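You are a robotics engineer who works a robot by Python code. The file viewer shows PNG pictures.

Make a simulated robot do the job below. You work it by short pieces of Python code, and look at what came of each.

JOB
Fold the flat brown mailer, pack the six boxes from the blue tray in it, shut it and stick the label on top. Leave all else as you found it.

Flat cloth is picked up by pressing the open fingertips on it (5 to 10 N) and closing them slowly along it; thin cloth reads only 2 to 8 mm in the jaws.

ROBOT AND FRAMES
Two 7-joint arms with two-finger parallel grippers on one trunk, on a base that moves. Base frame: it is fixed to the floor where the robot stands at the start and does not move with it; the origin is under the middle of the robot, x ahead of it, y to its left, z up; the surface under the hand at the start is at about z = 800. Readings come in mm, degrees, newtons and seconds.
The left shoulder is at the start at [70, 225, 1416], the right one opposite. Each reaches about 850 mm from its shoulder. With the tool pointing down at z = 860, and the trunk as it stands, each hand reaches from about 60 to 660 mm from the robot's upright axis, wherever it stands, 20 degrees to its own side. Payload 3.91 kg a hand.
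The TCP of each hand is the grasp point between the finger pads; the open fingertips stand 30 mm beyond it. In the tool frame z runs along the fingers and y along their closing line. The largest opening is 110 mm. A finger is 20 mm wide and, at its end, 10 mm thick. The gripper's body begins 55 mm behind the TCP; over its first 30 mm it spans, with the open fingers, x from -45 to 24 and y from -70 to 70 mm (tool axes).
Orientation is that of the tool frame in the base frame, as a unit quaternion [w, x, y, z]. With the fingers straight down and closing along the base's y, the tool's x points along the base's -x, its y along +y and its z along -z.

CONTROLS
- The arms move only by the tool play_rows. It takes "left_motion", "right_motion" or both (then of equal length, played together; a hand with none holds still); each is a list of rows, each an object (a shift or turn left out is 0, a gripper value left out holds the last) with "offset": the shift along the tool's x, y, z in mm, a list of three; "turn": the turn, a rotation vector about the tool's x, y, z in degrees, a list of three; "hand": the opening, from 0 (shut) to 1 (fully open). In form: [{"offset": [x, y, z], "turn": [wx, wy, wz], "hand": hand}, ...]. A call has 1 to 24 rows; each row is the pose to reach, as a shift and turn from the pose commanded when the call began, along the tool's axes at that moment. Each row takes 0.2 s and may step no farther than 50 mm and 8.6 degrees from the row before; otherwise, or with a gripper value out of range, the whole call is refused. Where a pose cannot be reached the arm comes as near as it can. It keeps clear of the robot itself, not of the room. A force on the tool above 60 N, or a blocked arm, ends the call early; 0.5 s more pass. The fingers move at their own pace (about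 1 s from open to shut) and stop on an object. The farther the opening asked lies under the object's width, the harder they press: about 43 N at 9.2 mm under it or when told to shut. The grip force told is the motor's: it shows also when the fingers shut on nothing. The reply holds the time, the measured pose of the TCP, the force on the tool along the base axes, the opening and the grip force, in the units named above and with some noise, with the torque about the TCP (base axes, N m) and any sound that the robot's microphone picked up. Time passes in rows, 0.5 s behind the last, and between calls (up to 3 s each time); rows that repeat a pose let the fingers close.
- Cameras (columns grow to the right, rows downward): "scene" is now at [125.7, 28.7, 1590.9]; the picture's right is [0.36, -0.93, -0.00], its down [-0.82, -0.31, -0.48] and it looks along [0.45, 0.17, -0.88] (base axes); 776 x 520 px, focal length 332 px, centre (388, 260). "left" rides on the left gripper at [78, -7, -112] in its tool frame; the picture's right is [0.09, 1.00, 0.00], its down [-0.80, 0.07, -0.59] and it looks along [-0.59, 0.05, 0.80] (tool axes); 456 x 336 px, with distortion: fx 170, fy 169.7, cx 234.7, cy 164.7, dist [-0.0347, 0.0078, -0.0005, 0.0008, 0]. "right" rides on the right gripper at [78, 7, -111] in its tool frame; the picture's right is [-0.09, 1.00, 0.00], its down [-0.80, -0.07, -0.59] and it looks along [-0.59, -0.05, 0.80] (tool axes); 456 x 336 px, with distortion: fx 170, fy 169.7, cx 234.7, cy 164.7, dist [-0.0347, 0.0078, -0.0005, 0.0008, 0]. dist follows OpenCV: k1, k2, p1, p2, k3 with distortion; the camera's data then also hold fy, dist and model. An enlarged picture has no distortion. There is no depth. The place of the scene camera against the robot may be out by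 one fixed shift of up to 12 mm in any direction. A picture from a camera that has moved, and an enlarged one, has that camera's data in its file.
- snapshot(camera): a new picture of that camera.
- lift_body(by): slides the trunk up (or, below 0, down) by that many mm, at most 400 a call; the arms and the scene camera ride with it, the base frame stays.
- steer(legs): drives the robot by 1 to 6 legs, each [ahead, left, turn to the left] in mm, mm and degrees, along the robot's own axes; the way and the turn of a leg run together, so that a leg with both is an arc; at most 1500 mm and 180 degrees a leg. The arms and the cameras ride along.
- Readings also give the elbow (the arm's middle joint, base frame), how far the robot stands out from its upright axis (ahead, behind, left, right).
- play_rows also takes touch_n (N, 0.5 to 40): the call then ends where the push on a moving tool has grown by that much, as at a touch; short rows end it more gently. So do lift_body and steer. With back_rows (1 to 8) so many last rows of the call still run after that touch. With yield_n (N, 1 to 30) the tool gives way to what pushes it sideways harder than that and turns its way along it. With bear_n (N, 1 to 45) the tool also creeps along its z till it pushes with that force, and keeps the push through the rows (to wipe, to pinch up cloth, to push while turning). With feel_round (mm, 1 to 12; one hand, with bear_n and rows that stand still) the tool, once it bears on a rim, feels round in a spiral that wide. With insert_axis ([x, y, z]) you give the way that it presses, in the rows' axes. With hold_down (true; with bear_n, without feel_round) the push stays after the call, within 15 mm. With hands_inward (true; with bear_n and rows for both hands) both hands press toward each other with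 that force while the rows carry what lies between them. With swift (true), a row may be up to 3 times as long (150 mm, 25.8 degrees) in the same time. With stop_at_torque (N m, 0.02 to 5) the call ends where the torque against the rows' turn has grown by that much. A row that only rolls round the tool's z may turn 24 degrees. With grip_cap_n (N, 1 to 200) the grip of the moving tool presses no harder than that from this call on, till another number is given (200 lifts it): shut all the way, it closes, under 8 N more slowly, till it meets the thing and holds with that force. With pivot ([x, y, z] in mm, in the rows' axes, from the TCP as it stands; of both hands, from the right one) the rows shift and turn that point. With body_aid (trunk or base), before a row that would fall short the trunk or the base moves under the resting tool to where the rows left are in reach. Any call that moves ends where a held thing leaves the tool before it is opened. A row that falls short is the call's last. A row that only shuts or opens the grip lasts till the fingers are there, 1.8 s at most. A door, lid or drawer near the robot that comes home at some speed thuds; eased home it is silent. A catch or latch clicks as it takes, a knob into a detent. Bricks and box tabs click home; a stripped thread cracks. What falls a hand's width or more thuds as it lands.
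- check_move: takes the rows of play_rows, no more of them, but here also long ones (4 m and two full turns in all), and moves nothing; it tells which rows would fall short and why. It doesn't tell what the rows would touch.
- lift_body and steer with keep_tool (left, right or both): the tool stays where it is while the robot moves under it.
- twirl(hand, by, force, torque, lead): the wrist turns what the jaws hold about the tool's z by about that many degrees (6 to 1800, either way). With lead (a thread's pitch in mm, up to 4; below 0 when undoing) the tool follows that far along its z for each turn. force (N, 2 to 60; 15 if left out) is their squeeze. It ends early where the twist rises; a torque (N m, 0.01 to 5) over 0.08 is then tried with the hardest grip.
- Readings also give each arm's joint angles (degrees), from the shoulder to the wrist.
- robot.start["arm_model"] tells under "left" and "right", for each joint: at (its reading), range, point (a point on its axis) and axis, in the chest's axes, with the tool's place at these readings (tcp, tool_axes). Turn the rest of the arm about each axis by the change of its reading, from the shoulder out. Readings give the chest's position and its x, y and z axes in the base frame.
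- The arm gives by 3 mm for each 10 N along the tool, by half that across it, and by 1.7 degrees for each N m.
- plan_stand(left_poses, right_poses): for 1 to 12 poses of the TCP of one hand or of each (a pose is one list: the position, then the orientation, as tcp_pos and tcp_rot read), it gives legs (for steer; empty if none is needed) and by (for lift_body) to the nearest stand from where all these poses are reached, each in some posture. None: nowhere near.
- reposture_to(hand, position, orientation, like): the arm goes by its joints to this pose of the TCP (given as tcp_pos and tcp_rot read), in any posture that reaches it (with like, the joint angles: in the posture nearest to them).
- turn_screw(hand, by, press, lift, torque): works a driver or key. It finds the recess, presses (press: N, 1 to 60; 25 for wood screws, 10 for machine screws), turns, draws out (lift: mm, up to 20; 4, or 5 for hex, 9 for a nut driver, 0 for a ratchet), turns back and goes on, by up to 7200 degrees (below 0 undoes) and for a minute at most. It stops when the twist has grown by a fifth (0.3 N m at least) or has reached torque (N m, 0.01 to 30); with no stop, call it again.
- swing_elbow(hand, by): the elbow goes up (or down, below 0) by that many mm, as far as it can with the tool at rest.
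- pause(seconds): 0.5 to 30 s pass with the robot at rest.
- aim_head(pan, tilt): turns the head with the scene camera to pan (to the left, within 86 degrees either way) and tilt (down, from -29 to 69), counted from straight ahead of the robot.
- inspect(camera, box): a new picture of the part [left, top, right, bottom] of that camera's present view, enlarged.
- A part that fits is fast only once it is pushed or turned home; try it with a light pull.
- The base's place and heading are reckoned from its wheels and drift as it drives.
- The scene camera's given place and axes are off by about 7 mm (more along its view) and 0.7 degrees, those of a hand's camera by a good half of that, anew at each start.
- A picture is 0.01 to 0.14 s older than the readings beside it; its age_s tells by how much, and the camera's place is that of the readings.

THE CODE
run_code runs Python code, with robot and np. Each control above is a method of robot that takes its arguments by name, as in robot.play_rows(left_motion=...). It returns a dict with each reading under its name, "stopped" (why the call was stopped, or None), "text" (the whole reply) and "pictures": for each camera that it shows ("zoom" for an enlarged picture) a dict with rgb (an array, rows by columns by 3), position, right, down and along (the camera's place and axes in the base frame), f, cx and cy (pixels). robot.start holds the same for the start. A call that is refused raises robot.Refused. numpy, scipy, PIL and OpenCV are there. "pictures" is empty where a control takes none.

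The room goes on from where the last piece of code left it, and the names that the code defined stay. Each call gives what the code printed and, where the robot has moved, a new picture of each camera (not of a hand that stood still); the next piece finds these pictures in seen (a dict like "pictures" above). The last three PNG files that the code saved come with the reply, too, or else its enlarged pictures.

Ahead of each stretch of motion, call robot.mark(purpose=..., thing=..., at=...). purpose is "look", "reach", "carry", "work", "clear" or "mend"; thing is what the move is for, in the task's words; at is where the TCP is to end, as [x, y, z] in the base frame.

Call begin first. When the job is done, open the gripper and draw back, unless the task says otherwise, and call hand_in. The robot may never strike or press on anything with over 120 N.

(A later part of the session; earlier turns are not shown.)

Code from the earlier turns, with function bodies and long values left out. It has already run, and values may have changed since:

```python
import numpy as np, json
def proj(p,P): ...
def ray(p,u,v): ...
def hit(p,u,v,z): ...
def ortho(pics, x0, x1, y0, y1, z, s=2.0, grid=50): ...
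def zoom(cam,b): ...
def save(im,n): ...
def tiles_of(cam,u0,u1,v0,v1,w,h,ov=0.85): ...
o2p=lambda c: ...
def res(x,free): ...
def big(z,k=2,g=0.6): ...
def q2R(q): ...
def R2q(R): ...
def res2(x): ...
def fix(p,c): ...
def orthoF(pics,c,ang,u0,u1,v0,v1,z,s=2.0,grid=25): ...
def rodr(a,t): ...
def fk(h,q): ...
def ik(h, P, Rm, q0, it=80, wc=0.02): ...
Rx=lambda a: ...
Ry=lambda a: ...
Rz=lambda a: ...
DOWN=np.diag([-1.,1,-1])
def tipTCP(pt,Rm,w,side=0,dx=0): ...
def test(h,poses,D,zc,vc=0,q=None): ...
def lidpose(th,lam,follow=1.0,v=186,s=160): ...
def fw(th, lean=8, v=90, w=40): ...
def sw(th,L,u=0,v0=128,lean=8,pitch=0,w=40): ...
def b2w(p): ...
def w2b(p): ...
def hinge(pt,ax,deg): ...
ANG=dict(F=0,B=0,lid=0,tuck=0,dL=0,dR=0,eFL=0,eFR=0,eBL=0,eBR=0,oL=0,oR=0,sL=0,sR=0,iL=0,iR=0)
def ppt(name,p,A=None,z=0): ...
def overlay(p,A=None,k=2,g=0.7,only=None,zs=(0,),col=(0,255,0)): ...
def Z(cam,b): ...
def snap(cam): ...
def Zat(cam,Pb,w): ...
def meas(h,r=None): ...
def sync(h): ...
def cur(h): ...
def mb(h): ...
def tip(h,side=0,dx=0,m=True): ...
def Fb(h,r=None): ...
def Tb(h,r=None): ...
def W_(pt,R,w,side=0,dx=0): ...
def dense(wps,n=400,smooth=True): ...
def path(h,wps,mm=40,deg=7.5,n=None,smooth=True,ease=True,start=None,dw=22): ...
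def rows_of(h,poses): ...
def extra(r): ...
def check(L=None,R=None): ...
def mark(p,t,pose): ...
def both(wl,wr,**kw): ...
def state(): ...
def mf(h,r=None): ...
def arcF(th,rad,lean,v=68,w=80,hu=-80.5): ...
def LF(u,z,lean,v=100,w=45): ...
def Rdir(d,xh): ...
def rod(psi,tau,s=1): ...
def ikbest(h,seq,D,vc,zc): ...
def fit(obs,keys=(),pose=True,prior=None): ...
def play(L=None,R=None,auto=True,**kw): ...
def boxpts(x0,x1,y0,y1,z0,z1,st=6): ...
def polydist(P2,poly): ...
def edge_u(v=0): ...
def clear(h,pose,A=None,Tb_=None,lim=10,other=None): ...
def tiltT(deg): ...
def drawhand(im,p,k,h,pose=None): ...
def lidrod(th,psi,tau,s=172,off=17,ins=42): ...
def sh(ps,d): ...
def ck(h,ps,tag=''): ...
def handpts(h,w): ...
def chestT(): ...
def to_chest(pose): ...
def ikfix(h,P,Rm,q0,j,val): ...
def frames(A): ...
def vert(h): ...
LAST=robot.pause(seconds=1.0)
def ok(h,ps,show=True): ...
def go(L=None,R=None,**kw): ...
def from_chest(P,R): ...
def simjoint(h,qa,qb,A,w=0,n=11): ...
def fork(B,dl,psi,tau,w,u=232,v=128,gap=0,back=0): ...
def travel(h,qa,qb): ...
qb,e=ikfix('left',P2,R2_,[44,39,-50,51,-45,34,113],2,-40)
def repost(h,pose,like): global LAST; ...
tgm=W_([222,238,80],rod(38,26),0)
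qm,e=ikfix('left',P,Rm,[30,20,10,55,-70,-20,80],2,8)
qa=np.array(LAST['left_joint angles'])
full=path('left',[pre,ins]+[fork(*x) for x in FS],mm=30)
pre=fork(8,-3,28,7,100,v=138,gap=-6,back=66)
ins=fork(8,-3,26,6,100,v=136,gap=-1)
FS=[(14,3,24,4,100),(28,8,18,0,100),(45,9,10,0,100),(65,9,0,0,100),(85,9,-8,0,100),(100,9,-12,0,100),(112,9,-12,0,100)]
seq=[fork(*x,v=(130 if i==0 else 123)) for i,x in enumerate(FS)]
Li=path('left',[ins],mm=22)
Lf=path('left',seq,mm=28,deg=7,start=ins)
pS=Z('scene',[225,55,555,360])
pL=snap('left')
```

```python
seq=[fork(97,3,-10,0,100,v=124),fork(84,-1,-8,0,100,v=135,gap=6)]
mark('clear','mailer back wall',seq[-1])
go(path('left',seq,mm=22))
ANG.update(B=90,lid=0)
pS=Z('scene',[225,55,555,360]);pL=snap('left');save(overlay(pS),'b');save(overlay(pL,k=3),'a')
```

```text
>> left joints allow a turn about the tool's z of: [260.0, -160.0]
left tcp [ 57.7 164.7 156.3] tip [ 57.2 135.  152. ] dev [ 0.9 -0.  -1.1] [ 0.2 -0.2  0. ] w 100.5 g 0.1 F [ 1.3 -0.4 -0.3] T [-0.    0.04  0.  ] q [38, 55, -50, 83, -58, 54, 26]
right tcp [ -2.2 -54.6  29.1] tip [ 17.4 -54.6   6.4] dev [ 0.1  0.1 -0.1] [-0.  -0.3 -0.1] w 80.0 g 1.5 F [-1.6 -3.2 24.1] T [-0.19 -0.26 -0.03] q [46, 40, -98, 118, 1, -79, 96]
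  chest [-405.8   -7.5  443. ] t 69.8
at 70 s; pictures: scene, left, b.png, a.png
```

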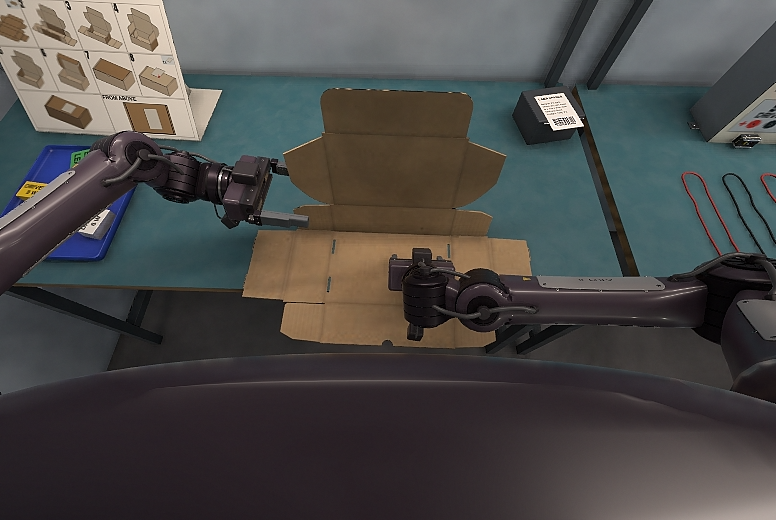

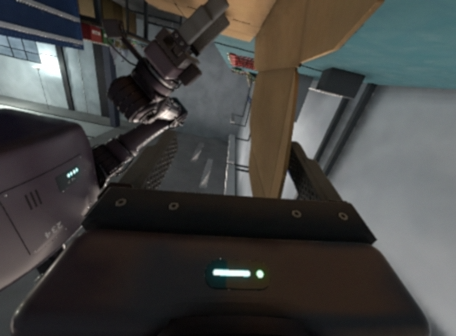

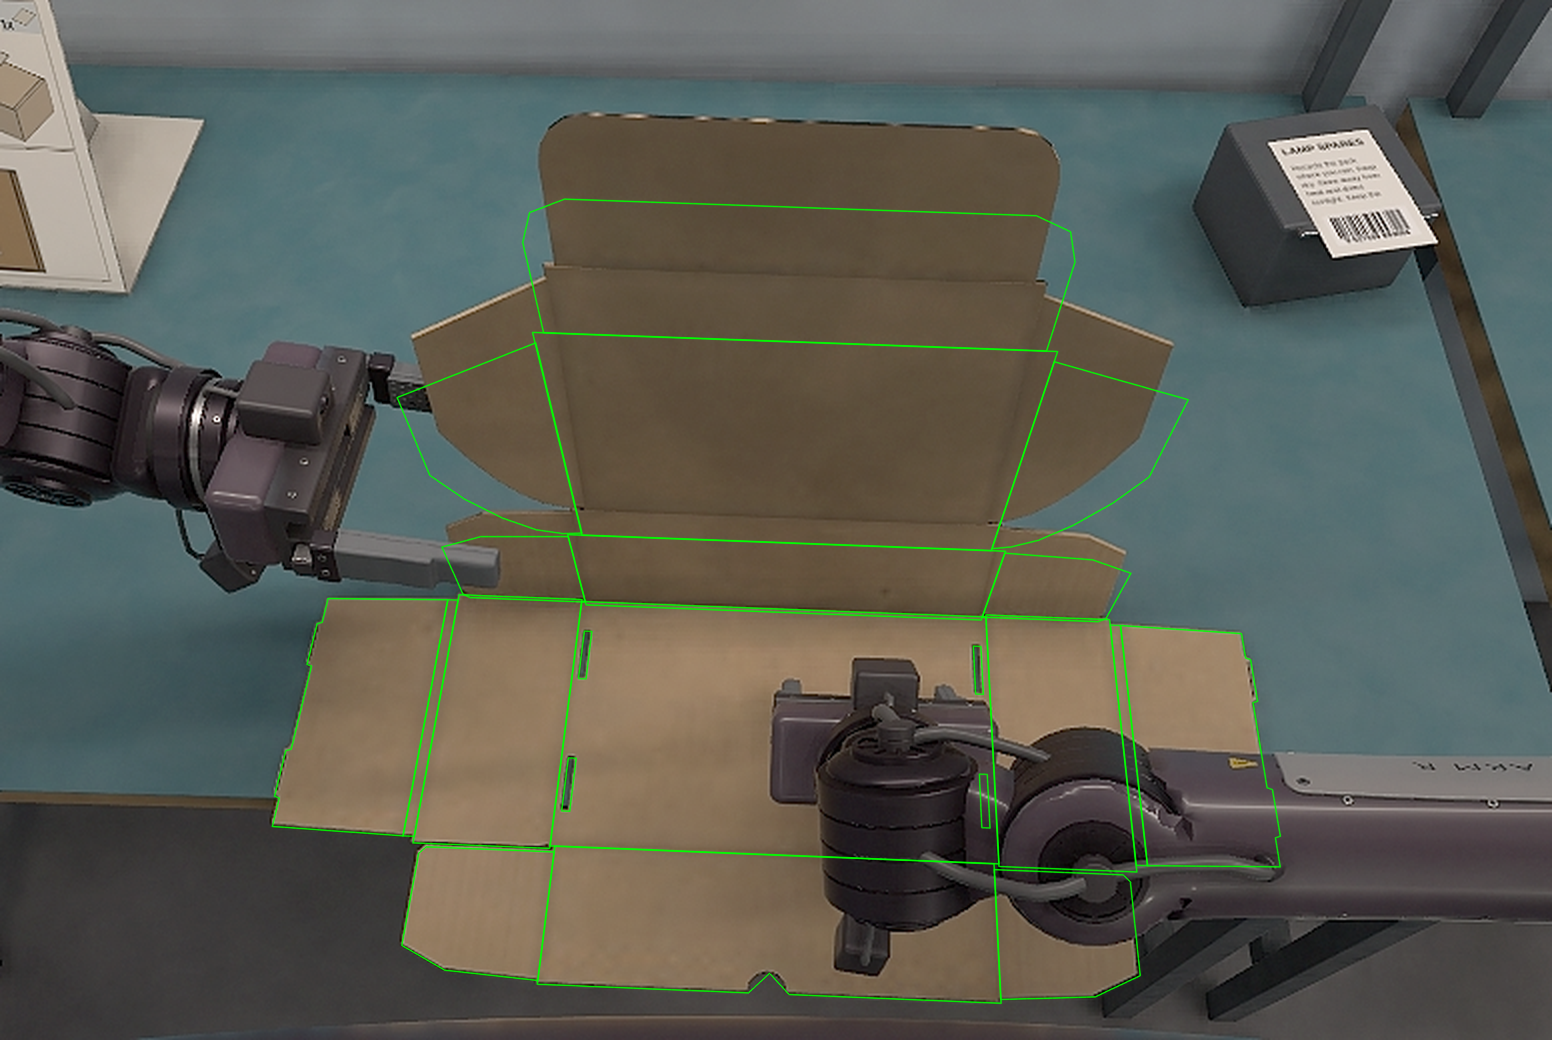

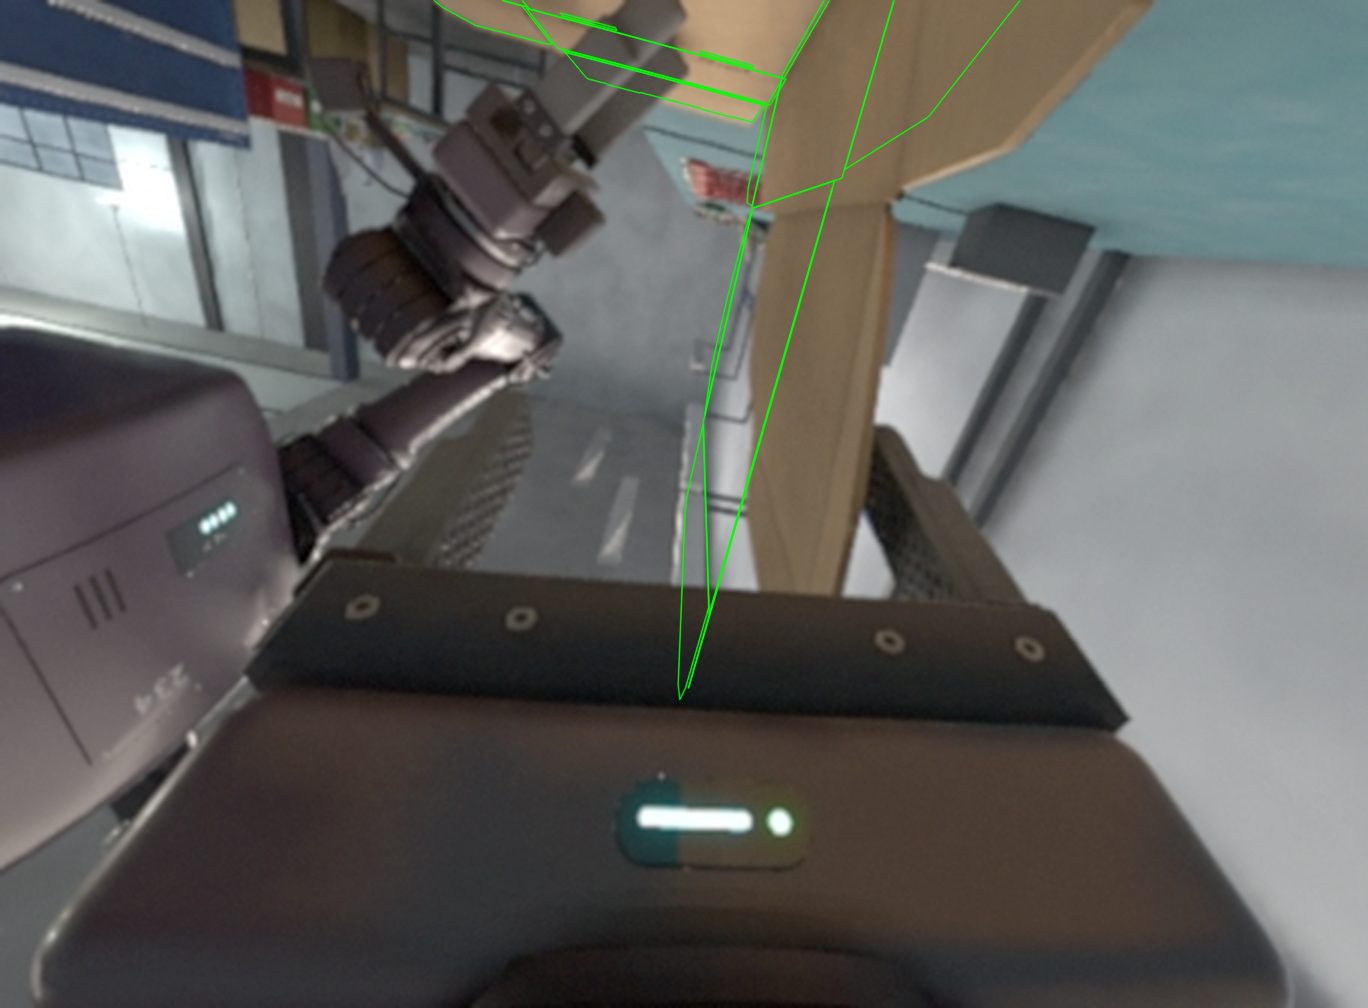

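```python
def baseobs(p,k,pts):return [(p,k,uv,n,q) for uv,n,q in pts]
obs=baseobs(pS,2,[((1241,633),'iR',(76.5,-289.5)),((1109,620),'oR',(83,-207)),((412,841),'oL',(-83,207)),((401,944),'eFL',(-142,202.7)),((537,983),'F',(-160,125.7)),((327,599),'iL',(76.5,289.5)),
((1124,553),'eBR',(142,-202.7)),((1088,535),'eBR',(154.5,-177)),((447,526),'eBL',(142,202.7)),((484,514),'eBL',(154.5,177)),((544,266),'lid',(319.5,117.5)),((1046,283),'lid',(319.5,-117.5)),((1172,346),'dR',(289,-186.3)),((412,338),'dL',(289,186.3)),((437,431),'dL',(230,186.3))])
fit(obs,('B','lid','dL','dR'))
LAST=robot.pause(seconds=1.0);print(mf('left'))
print(clear('left',mb('left')+(100.5,)))
```

```text
shift [0.5 0.9 0. ] {'B': np.float64(75.9), 'lid': np.float64(4.7), 'dL': np.float64(13.8), 'dR': np.float64(1.3)} res [-0.7, -0.2, -0.6, -0.7, -0.2, 0.7, -0.3, 0.4, -0.6, 0.2, -0.2, -0.6, 1.2, -0.2, -0.2, 0.1, -1.1, 0.7, 0.3, -0.8, 0.4, -0.1, 0.2, 0.3, 1.1, -0.2, -0.2, -0.4, 0.9, 0.3]
[ 0.64 -0.03 -0.01]
f+/dL:-1
at 71 s; pictures: scene
```

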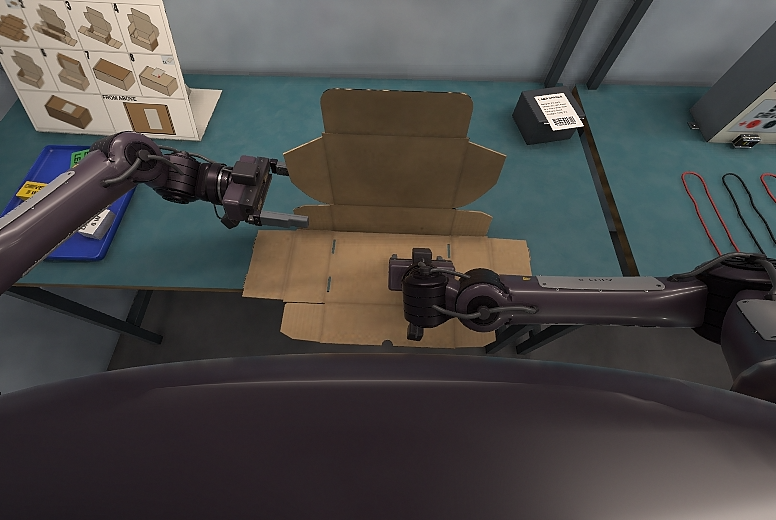

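```python
seq=[fork(62,2,0,0,100,v=140,gap=0,u=228),fork(50,-1,10,0,100,v=150,gap=2,u=222),fork(42,-2,16,0,100,v=162,gap=2,u=218)]
mark('clear','mailer back wall',seq[-1])
go(path('left',seq,mm=24))
ANG.update(B=50,lid=0,dR=0)
pS=Z('scene',[225,55,555,360]);pL=snap('left');save(overlay(pS),'b');save(overlay(pL,k=3),'a')
```

```text
>> left joints allow a turn about the tool's z of: [350.0, -100.0]
left tcp [148.1 190.2 117.9] tip [154.3 161.3 123.3] dev [ 0.  -0.7 -0.7] [-0.1 -0.  -0.3] w 100.5 g 0.0 F [-0.6 -0.8  0.9] T [-0.02  0.02 -0.01] q [47, 34, -58, 38, -68, 76, 48]
right tcp [ -2.6 -55.5  29.1] tip [ 16.9 -55.5   6.4] dev [ 0.1  0.1 -0.1] [-0.  -0.3 -0.1] w 80.0 g 0.7 F [-0.3 -3.1 23.7] T [-0.18 -0.24  0.03] q [46, 40, -98, 118, 1, -79, 96]
  chest [-406.    -8.4  443.1] t 72.8
at 73 s; pictures: scene, left, b.png, a.png
```

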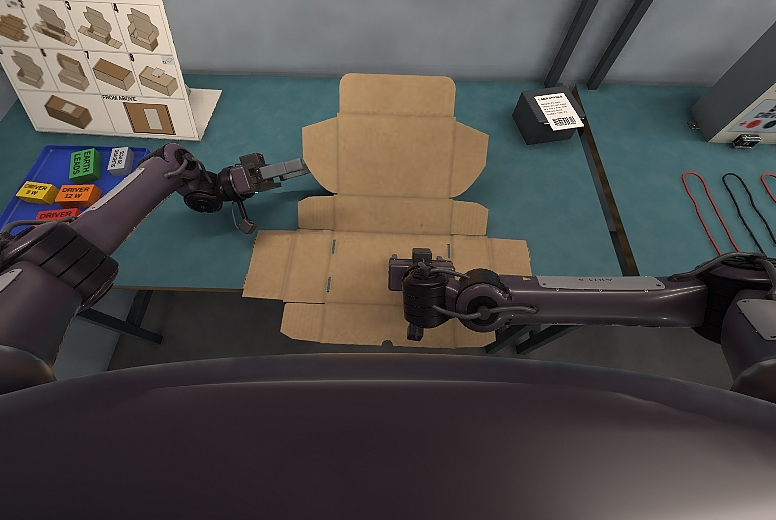

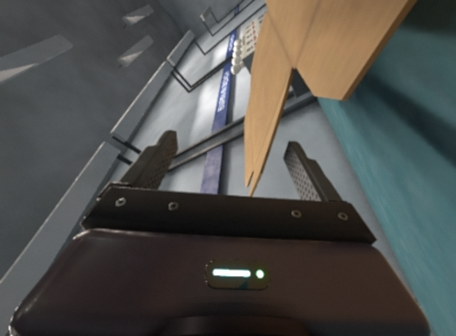

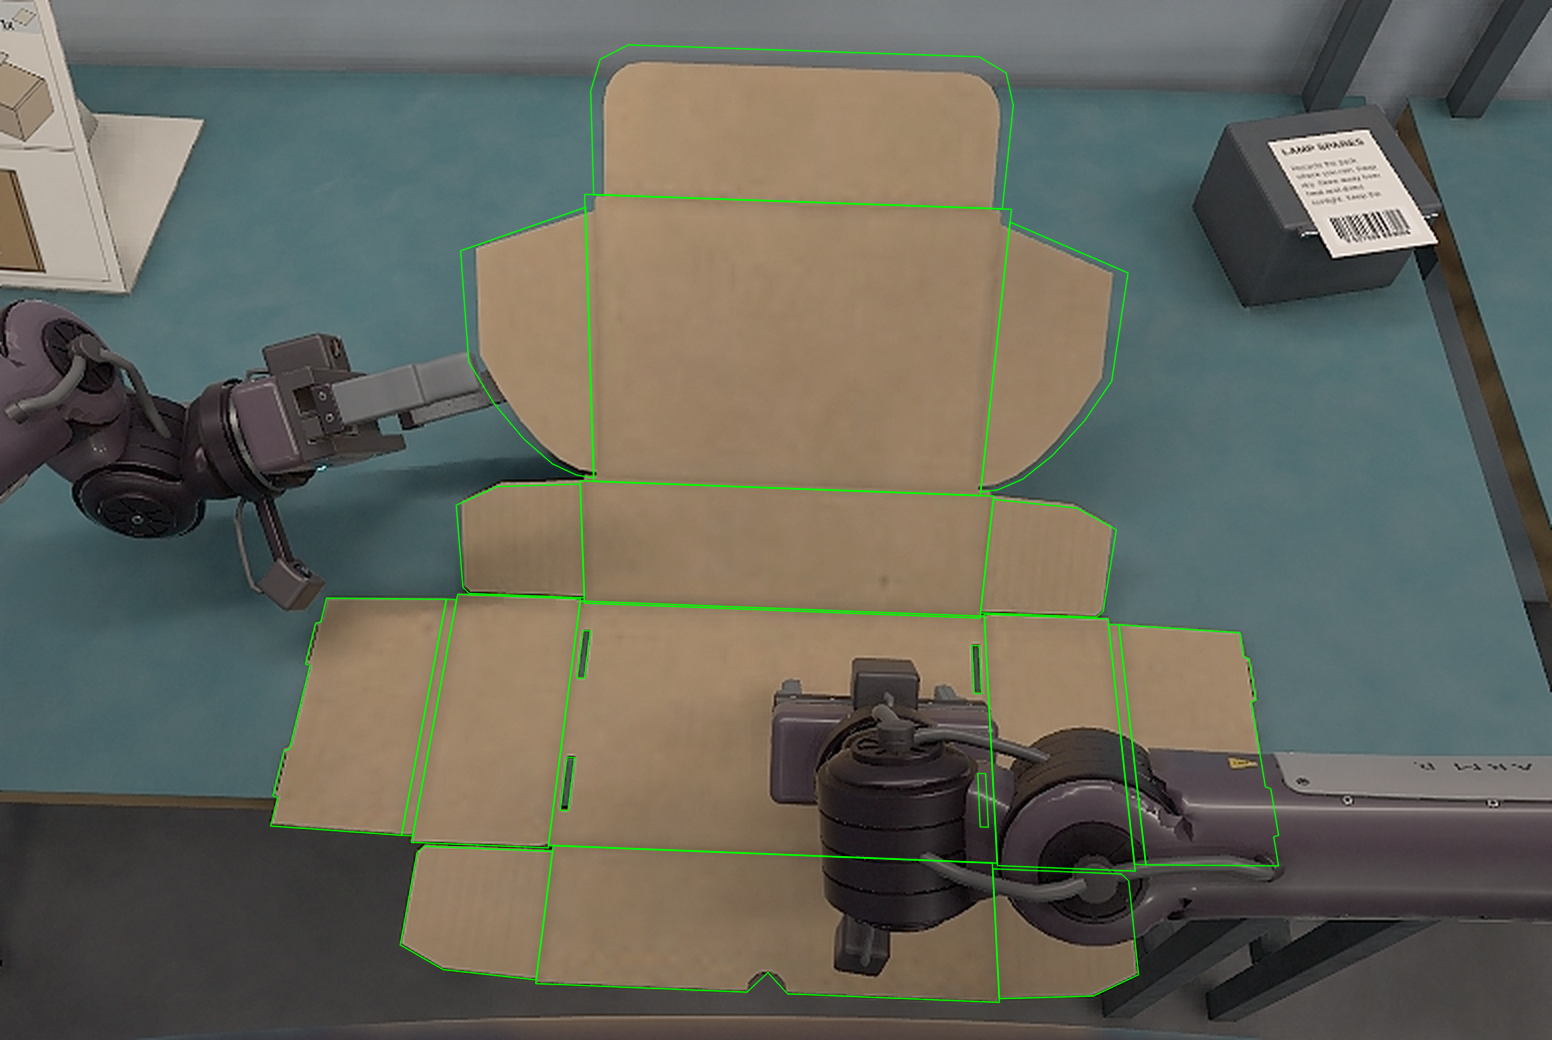

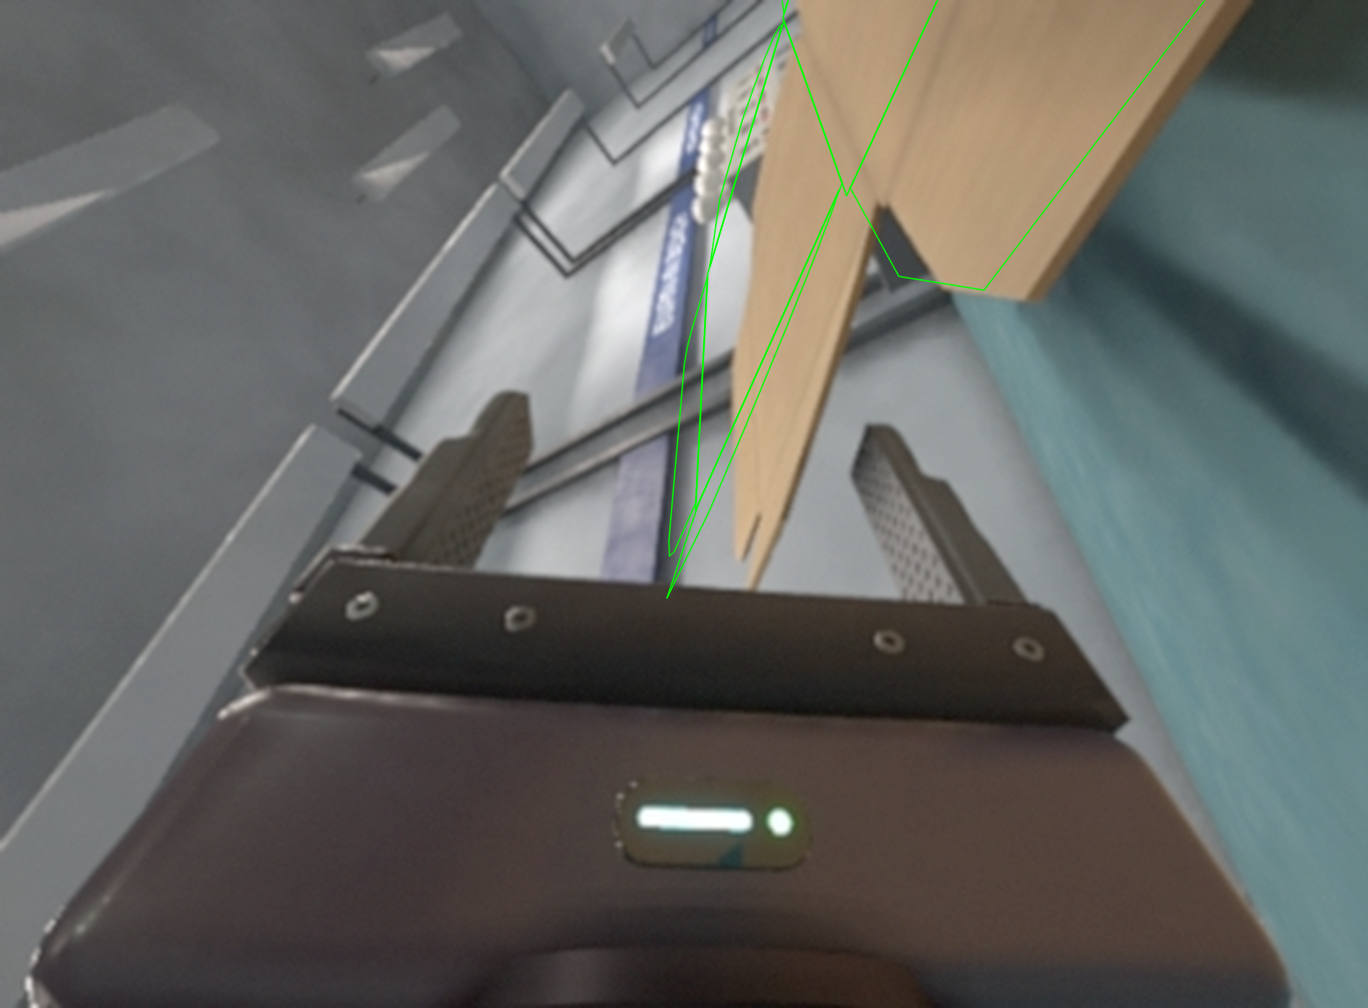

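```python
obs=baseobs(pS,2,[((1241,633),'iR',(76.5,-289.5)),((1109,620),'oR',(83,-207)),((412,841),'oL',(-83,207)),((401,944),'eFL',(-142,202.7)),((537,983),'F',(-160,125.7)),((327,599),'iL',(76.5,289.5)),
((1112,528),'eBR',(142,-202.7)),((1075,504),'eBR',(154.5,-177)),((459,504),'eBL',(142,202.7)),((595,197),'lid',(319.5,117.5)),((1001,210),'lid',(319.5,-117.5)),((1113,273),'dR',(289,-186.3)),((477,249),'dL',(289,186.3))])+baseobs(pL,3,[((751,591),'dL',(289,186.3)),((884,204),'B',(160,125.7)),((940,286),'eBL',(154.5,177)),((1024,299),'eBL',(142,202.7))])
fit(obs,('B','lid','dL','dR'))
def rodr_(psi,tau,roll,s=1): return rod(psi,tau,s)@Rz(roll*s)
def touchpose(T,pt,R,w=0,gap=0.0,part=None):
    # put the closed fingertips against the outer (under) face of a panel with frame T, tip centre over pt
    n=-T[:3,2];c=T[:3,:3]@np.array([pt[0],pt[1],-3.])+T[:3,3]
    cs=np.array([[x,y,30] for x in(-10,10) for y in(-10,10)],float)-[0,0,30]
    d=-((cs@R.T)@n).min()
    return W_(c+n*(d+gap),R,w)
def lidpush(B,dl,psi,tau,roll,u=228,v=108,gap=0):
    return touchpose(frames(dict(ANG,B=B,lid=dl))['lid'],(u,v),rodr_(psi,tau,roll),0,gap)
OS=[(50,3,14,-8,40),(70,6,6,-2,45),(90,8,3,8,45),(110,8,6,18,45),(135,8,10,28,45),(152,8,10,34,45),(165,8,10,38,45)]
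seq=[lidpush(*x) for x in OS]
RS=Rx(4)@Rz(90)@DOWN
RSH=W_([14,-256,2],Rz(90)@DOWN,90)
for x,p in zip(OS,seq):
    A=dict(ANG,B=x[0],lid=x[1]);print(x,(p[0]+p[1][:,2]*30).round(),clear('left',p,A),'|',clear('right',RSH,A,lim=20))
wl=[fork(40,-2,18,0,70,v=200,gap=4,u=216),W_([200,200,72],rodr_(20,0,35),10),lidpush(42,-2,16,-4,38,v=125,gap=6)]
Lp=path('left',wl,mm=25)
print([clear('left',p,lim=8) for p in Lp])
wr=[W_([12,-58,42],Ry(-38)@DOWN,80),W_([14,-190,58],Ry(-14)@Rz(55)@DOWN,88),W_([14,-256,32],Rz(90)@DOWN,90)]
Lp,Rp=both(wl,wr,mm=30)
print([clear('right',p,lim=8) for p in Rp])
print(ok('left',Lp+path('left',seq,start=Lp[-1],mm=28)),ok('right',Rp+[RSH]))
```

```text
shift [-0.  -0.8 -0. ] {'B': np.float64(42.4), 'lid': np.float64(-2.0), 'dL': np.float64(14.3), 'dR': np.float64(-1.4)} res [0.1, -0.0, 0.2, -0.6, 0.5, 0.8, 0.4, 0.5, 0.1, 0.4, 0.5, -0.5, 1.4, -0.7, -0.1, 0.6, 1.4, -0.9, 1.3, 1.5, 0.2, 2.2, 0.3, 0.7, 0.2, -0.9, -2.1, 6.8, -0.5, 0.1, 0.5, -0.0, 0.9, 0.2]
(50, 3, 14, -8, 40) [183. 108. 105.] f+/lid:8 f+/dL:8 f-/lid:-1 f-/dL:-1 body/dL:9 cam/eBL:8 | f+/iR:2 f+/table:5 f-/iR:2 f-/table:5
(70, 6, 6, -2, 45) [139. 108. 135.] f+/lid:8 f+/dL:8 f-/lid:-1 f-/dL:-1 body/dL:6 | f+/iR:2 f+/table:5 f-/iR:2 f-/table:5
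(90, 8, 3, 8, 45) [ 87. 108. 146.] f+/lid:6 f+/dL:6 f-/lid:-0 f-/dL:-1 body/dL:0 | f+/iR:2 f+/table:5 f-/iR:2 f-/table:5
(110, 8, 6, 18, 45) [ 35. 108. 139.] f+/lid:3 f+/dL:3 f-/lid:0 f-/dL:0 body/dL:-1 | f+/iR:2 f+/table:5 f-/iR:2 f-/table:5
(135, 8, 10, 28, 45) [-21. 108. 105.] f+/lid:-0 f+/dL:1 f-/lid:1 f-/dL:4 | f+/iR:2 f+/table:5 f-/iR:2 f-/table:5
(152, 8, 10, 34, 45) [-47. 108.  71.] f+/lid:0 f+/dL:2 f-/lid:3 f-/dL:7 | f+/iR:2 f+/table:5 f-/iR:2 f-/table:5
(165, 8, 10, 38, 45) [-60. 108.  40.] f+/lid:-0 f+/dL:1 f-/lid:5 f-/dL:8 | f+/iR:2 f+/table:5 f-/iR:2 f-/table:5
['', '', '', 'cam/table:7', '', 'cam/table:5', 'cam/iL:7 cam/table:3', 'cam/table:4', 'f-/lid:8 f-/dL:5 cam/table:4']
['', '', '', '', '', '', '', '', '', '', '', '', '', '', '', '']
True True
at 73 s; pictures: scene
```

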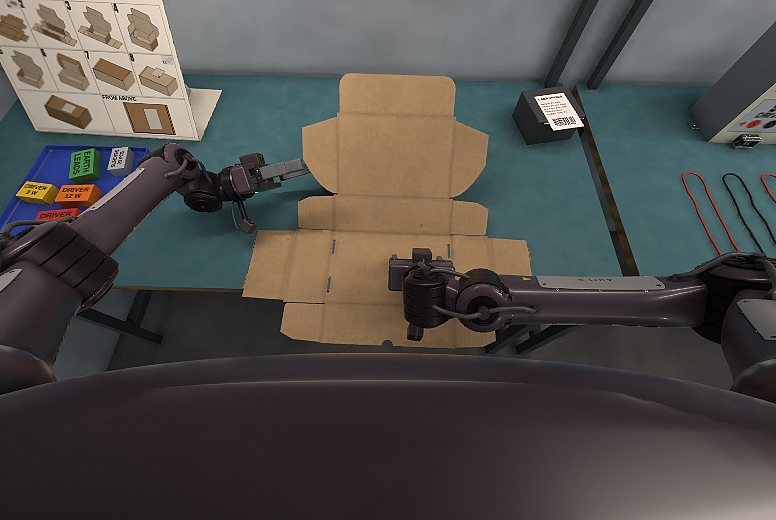

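```python
OS=[(52,3,16,0,20),(70,6,8,0,28),(90,8,4,8,36),(110,8,4,18,45),(135,8,10,28,45),(152,8,10,34,45),(165,8,10,38,45)]
seq=[lidpush(*x,v=(120 if x[0]<120 else 112)) for x in OS]
for x,p in zip(OS,seq):print(x,clear('left',p,dict(ANG,B=x[0],lid=x[1])))
wl=[fork(40,-2,18,2,80,v=200,gap=4,u=216),W_([205,203,80],rodr_(22,5,22),20),lidpush(42,-2,20,4,15,v=135,gap=7)]
Lp,Rp=both(wl,wr,mm=30,dw=15)
print([clear('left',p,lim=8) for p in Lp])
assert ok('left',Lp+path('left',seq,start=Lp[-1],mm=28))
mark('reach','mailer lid (to fold the back wall right over)',wl[-1])
go(Lp,Rp)
```

```text
(52, 3, 16, 0, 20) f+/lid:8 f+/dL:8 f-/lid:0 f-/dL:-1
(70, 6, 8, 0, 28) f+/lid:7 f+/dL:7 f-/lid:1 f-/dL:-1
(90, 8, 4, 8, 36) f+/lid:5 f+/dL:5 f-/lid:1 f-/dL:0
(110, 8, 4, 18, 45) f+/lid:5 f+/dL:4 f-/lid:2 f-/dL:0 body/dL:8
(135, 8, 10, 28, 45) f+/lid:0 f+/dL:0 f-/lid:1 f-/dL:2
(152, 8, 10, 34, 45) f+/lid:1 f+/dL:1 f-/lid:3 f-/dL:5
(165, 8, 10, 38, 45) f+/lid:2 f+/dL:1 f-/lid:5 f-/dL:6
['', '', '', '', '', '', '', '', '', '', '', '', '', '', 'f-/dL:7', 'f-/dL:6']
  >> left joints allow a turn about the tool's z of: [360.0, -120.0] | right joints allow a turn about the tool's z of: [50.0, -10.0]
left tcp [194.6 162.4  81. ] tip [204.9 134.3  78.8] dev [-0.8 -0.7  0.4] [0.3 0.  0.2] w 0.0 g 33.0 F [-0.1  0.6  0.5] T [-0.03 -0.02 -0.02] q [42, 28, -36, 38, -67, 43, 73]
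right tcp [  12.1 -254.7   51.7] tip [  11.8 -254.8   21.7] dev [ -1.9   1.3 -10.3] [-0.1  0.6  0.3] w 89.9 g 0.1 F [ 0.3  0.8 -0.3] T [ 0.01  0.   -0.02] q [-2, -9, 15, 113, -23, -111, -82]
  chest [-402.8   -7.9  443.8] t 78.7
at 79 s; pictures: scene, right, left
```

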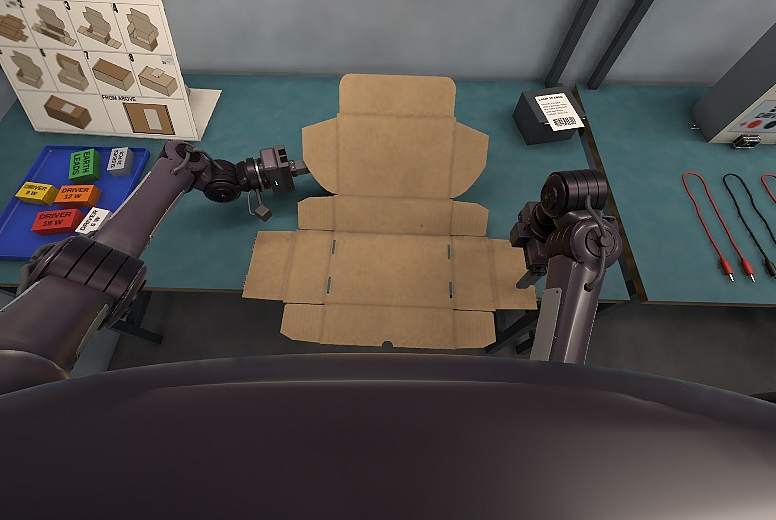

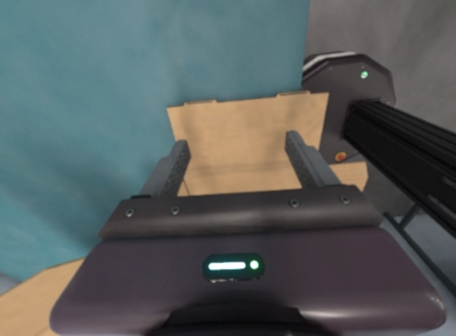

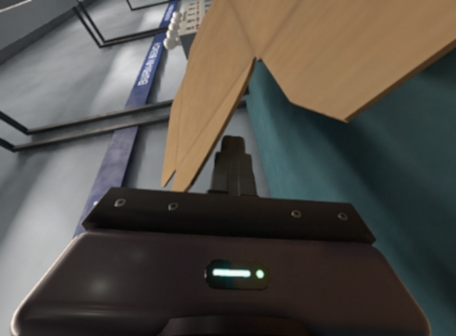

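```python
RSH=W_([17,-256,1.5],Rz(90)@DOWN,90)
mark('work','mailer right side flap (hold it down)',RSH)
go(None,path('right',[RSH],mm=10))
play(None,[cur('right')]*2,bear_n=30,hold_down=True)
sync('left')
seq[-1]=lidpush(162,8,10,37,45,v=112)
Lp=path('left',seq,mm=28)
mark('work','mailer back wall',seq[-1])
go(Lp+[Lp[-1]]*2);print(mf('left'))
ANG.update(B=162,lid=8)
pS=Z('scene',[225,145,555,365]);pL=snap('left');save(overlay(pS),'b');save(overlay(pL,k=3),'a')
```

```text
>> right joints allow a turn about the tool's z of: [50.0, -20.0]
left tcp [194.5 162.2  81.2] tip [204.8 134.1  79. ] dev [-0.  -0.2  0.2] [-0.1  0.  -0.1] w 0.0 g 34.0 F [-0.6  0.  -0.2] T [-0.02  0.   -0.01] q [42, 28, -36, 38, -67, 43, 73]
right tcp [  18.6 -257.7   32.2] tip [  18.6 -257.7    2.2] dev [ 1.6 -1.7  0.7] [-0.1 -0.1 -0.2] w 89.9 g 0.1 F [ 0.2 -0.3  0.1] T [-0.01 -0.   -0.01] q [-3, -8, 15, 110, -23, -106, -81]
  chest [-402.9   -7.9  443.8] t 79.8
  >> right joints allow a turn about the tool's z of: [60.0, -30.0]
left tcp [194.1 162.3  82.3] tip [204.4 134.2  80.1] dev [-0.5  0.2  1.1] [-0.1 -0.  -0. ] w 0.0 g 33.3 F [-0.4 -0.3  0.5] T [-0.03  0.    0.  ] q [42, 27, -36, 38, -67, 43, 73]
right tcp [  18.  -258.4   30.4] tip [  18.1 -258.5    0.4] dev [0. 0. 0.] [0. 0. 0.] w 89.9 g 0.1 F [-3.1 -1.6 21.6] T [-0.    0.31  0.02] q [-3, -7, 15, 110, -23, -106, -81]
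  chest [-405.8   -6.6  444.7] t 80.6
  >> left joints allow a turn about the tool's z of: [250.0, -110.0]
left tcp [-63.8 135.8  66.3] tip [-59.7 112.1  48.3] dev [-1.7  0.2  1. ] [-0.2 -0.1 -0.3] w 0.0 g 33.6 F [1.6 1.1 2.5] T [-0.02 -0.08  0.04] q [-2, 62, -26, 117, -48, 8, 73]
right tcp [  18.1 -258.3   30.3] tip [  18.2 -258.5    0.3] dev [ 0.1  0.  -0.1] [-0.   0.   0.2] w 89.9 g 0.2 F [-3.6 -1.5 29. ] T [0.02 0.45 0.14] q [-2, -7, 15, 109, -24, -106, -81]
  chest [-408.4   -5.2  441.1] t 84.0
[2.04 1.3  3.04]
at 84 s; pictures: scene, right, left, b.png, a.png
```

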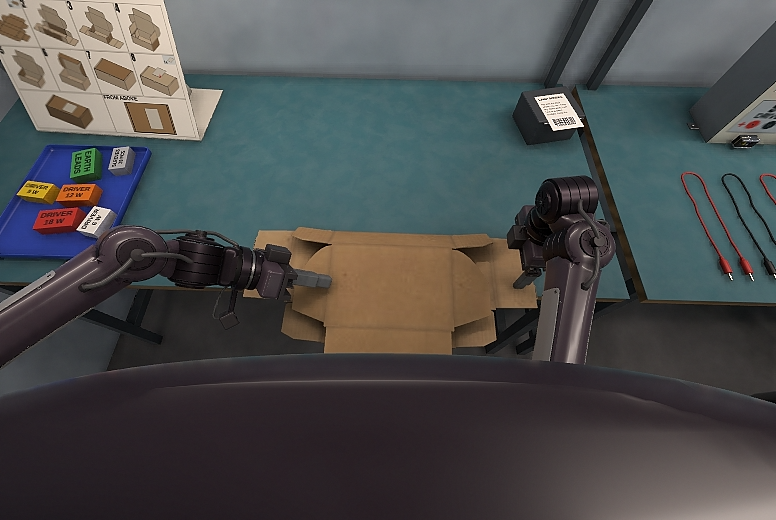

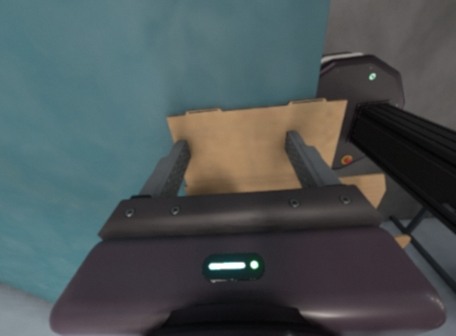

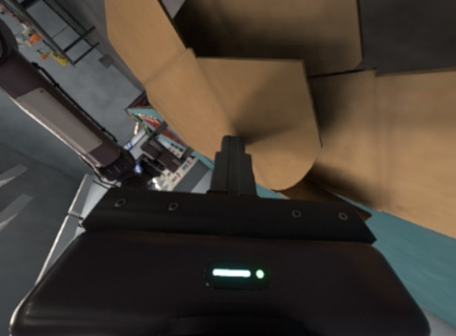

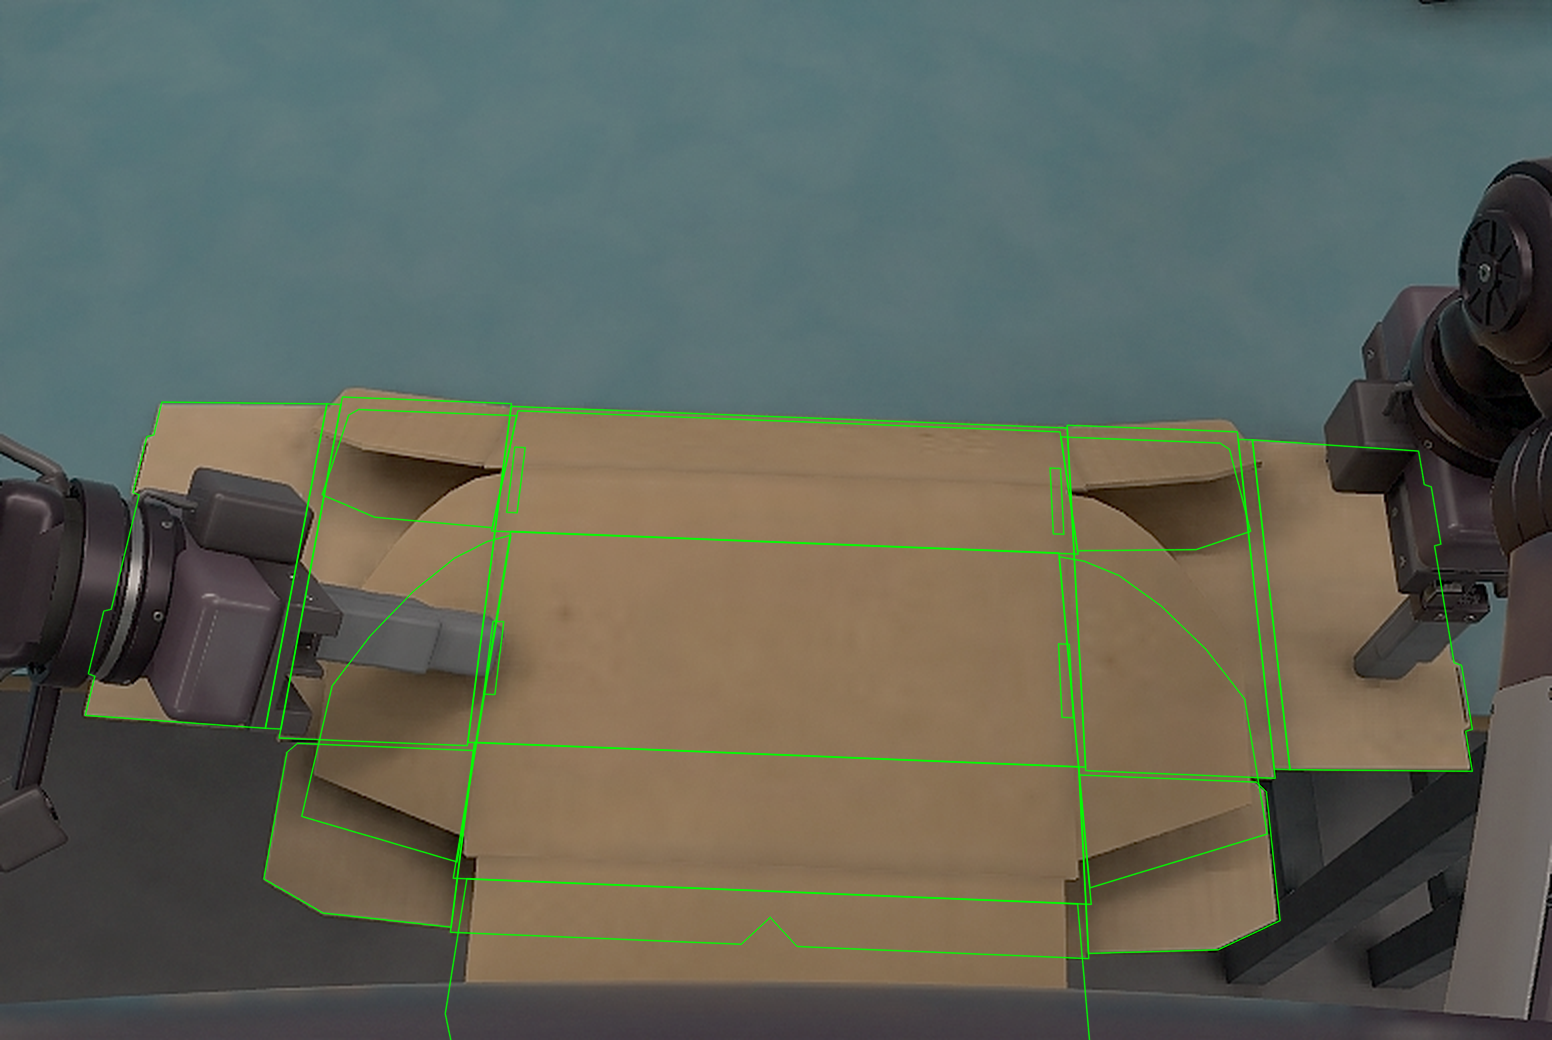

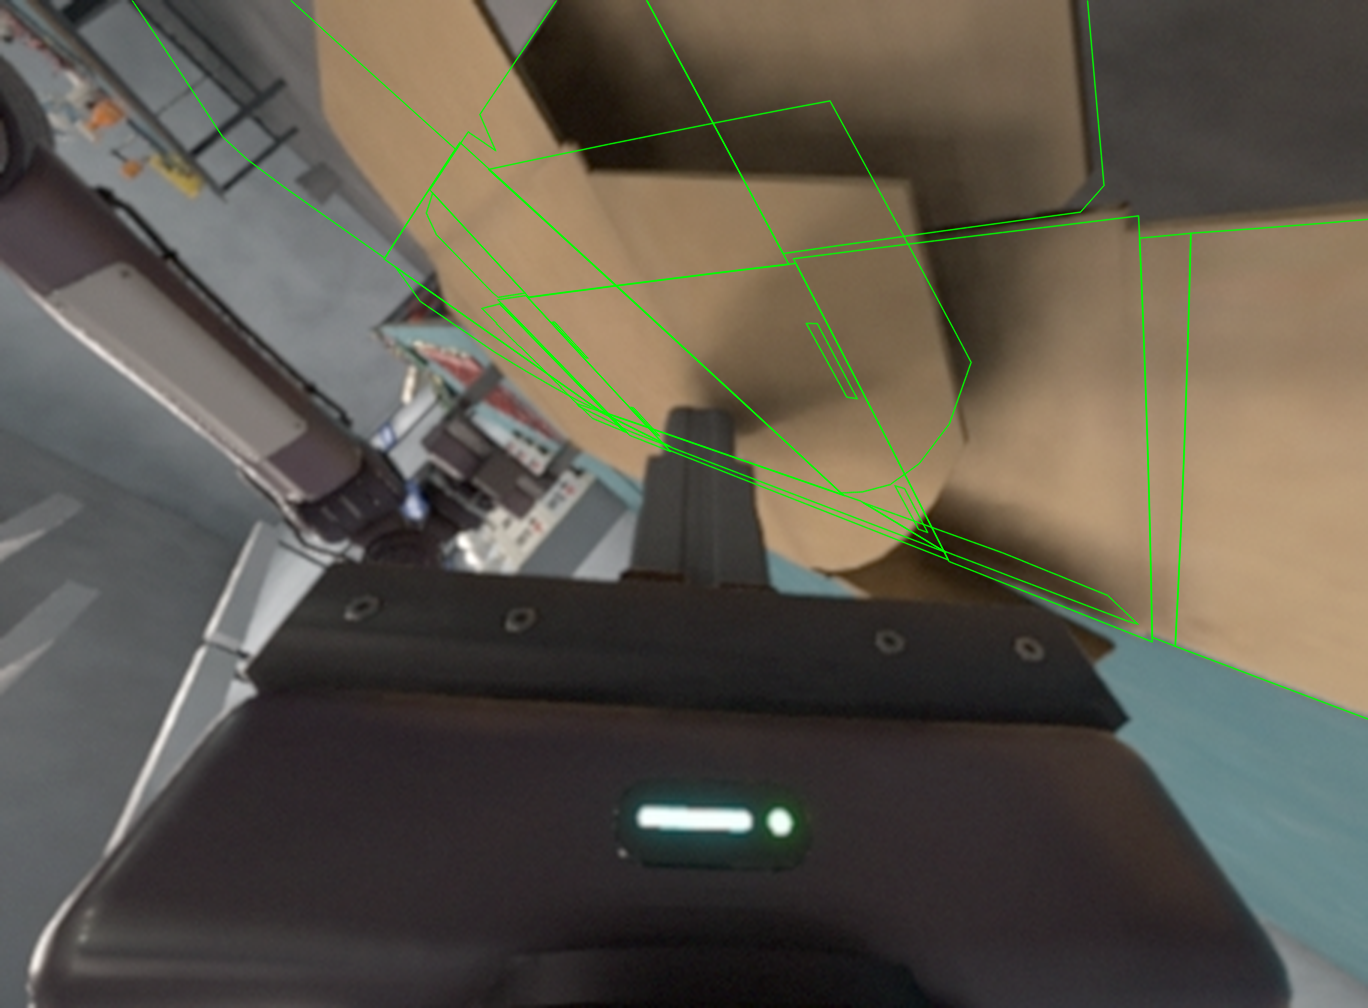

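```python
obs=baseobs(pS,2,[((161,403),'iL',(76.5,289.5)),((85,715),'iL',(-76.5,289.5)),((264,879),'eFL',(-142,202.7)),((1279,920),'eFR',(-142,-202.7)),((1471,770),'iR',(-76.5,-289.5)),
((501,470),'B',(160,125.7,-3)),((1072,491),'B',(160,-125.7,-3)),((463,856),'lid',(319.5,117.5,-3)),((1078,879),'lid',(319.5,-117.5,-3)),((314,774),'dL',(289,186.3,-3)),((1251,804),'dR',(289,-186.3,-3)),
((314,431),'eBL',(142,202.7,-3)),((365,450),'eBL',(154.5,177,-3)),((1262,464),'eBR',(142,-202.7,-3)),((1208,479),'eBR',(154.5,-177,-3))])+baseobs(pL,3,[((908,181),'dL',(289,186.3,-3)),((563,146),'lid',(319.5,117.5,-3)),((963,437),'dL',(230,186.3,-3))])
ANG.update(B=140,lid=40,eBL=-15,eBR=-15)
fit(obs,('B','lid','dL','dR','eBL','eBR'))
save(overlay(pS,zs=(-3,)),'b')
z=Z('scene',[280,215,360,270]);save(big(z),'a')
```

```text
shift [0.8 0.4 0.1] {'B': np.float64(141.2), 'lid': np.float64(44.9), 'dL': np.float64(14.7), 'dR': np.float64(2.1), 'eBL': np.float64(-4.9), 'eBR': np.float64(-5.8)} res [-0.1, -0.6, -0.0, -0.0, -0.0, -0.4, 0.3, -1.0, 0.1, -0.9, -6.6, -0.7, 6.6, -0.1, 0.7, 0.2, 1.0, 0.5, -0.4, 2.4, 1.1, 1.8, -0.4, 0.2, 0.4, -0.3, 0.5, 0.1, 0.3, -0.1, 0.4, -0.2, -0.4, 0.8, 3.0, 2.1]
at 84 s; pictures: b.png, a.png
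```

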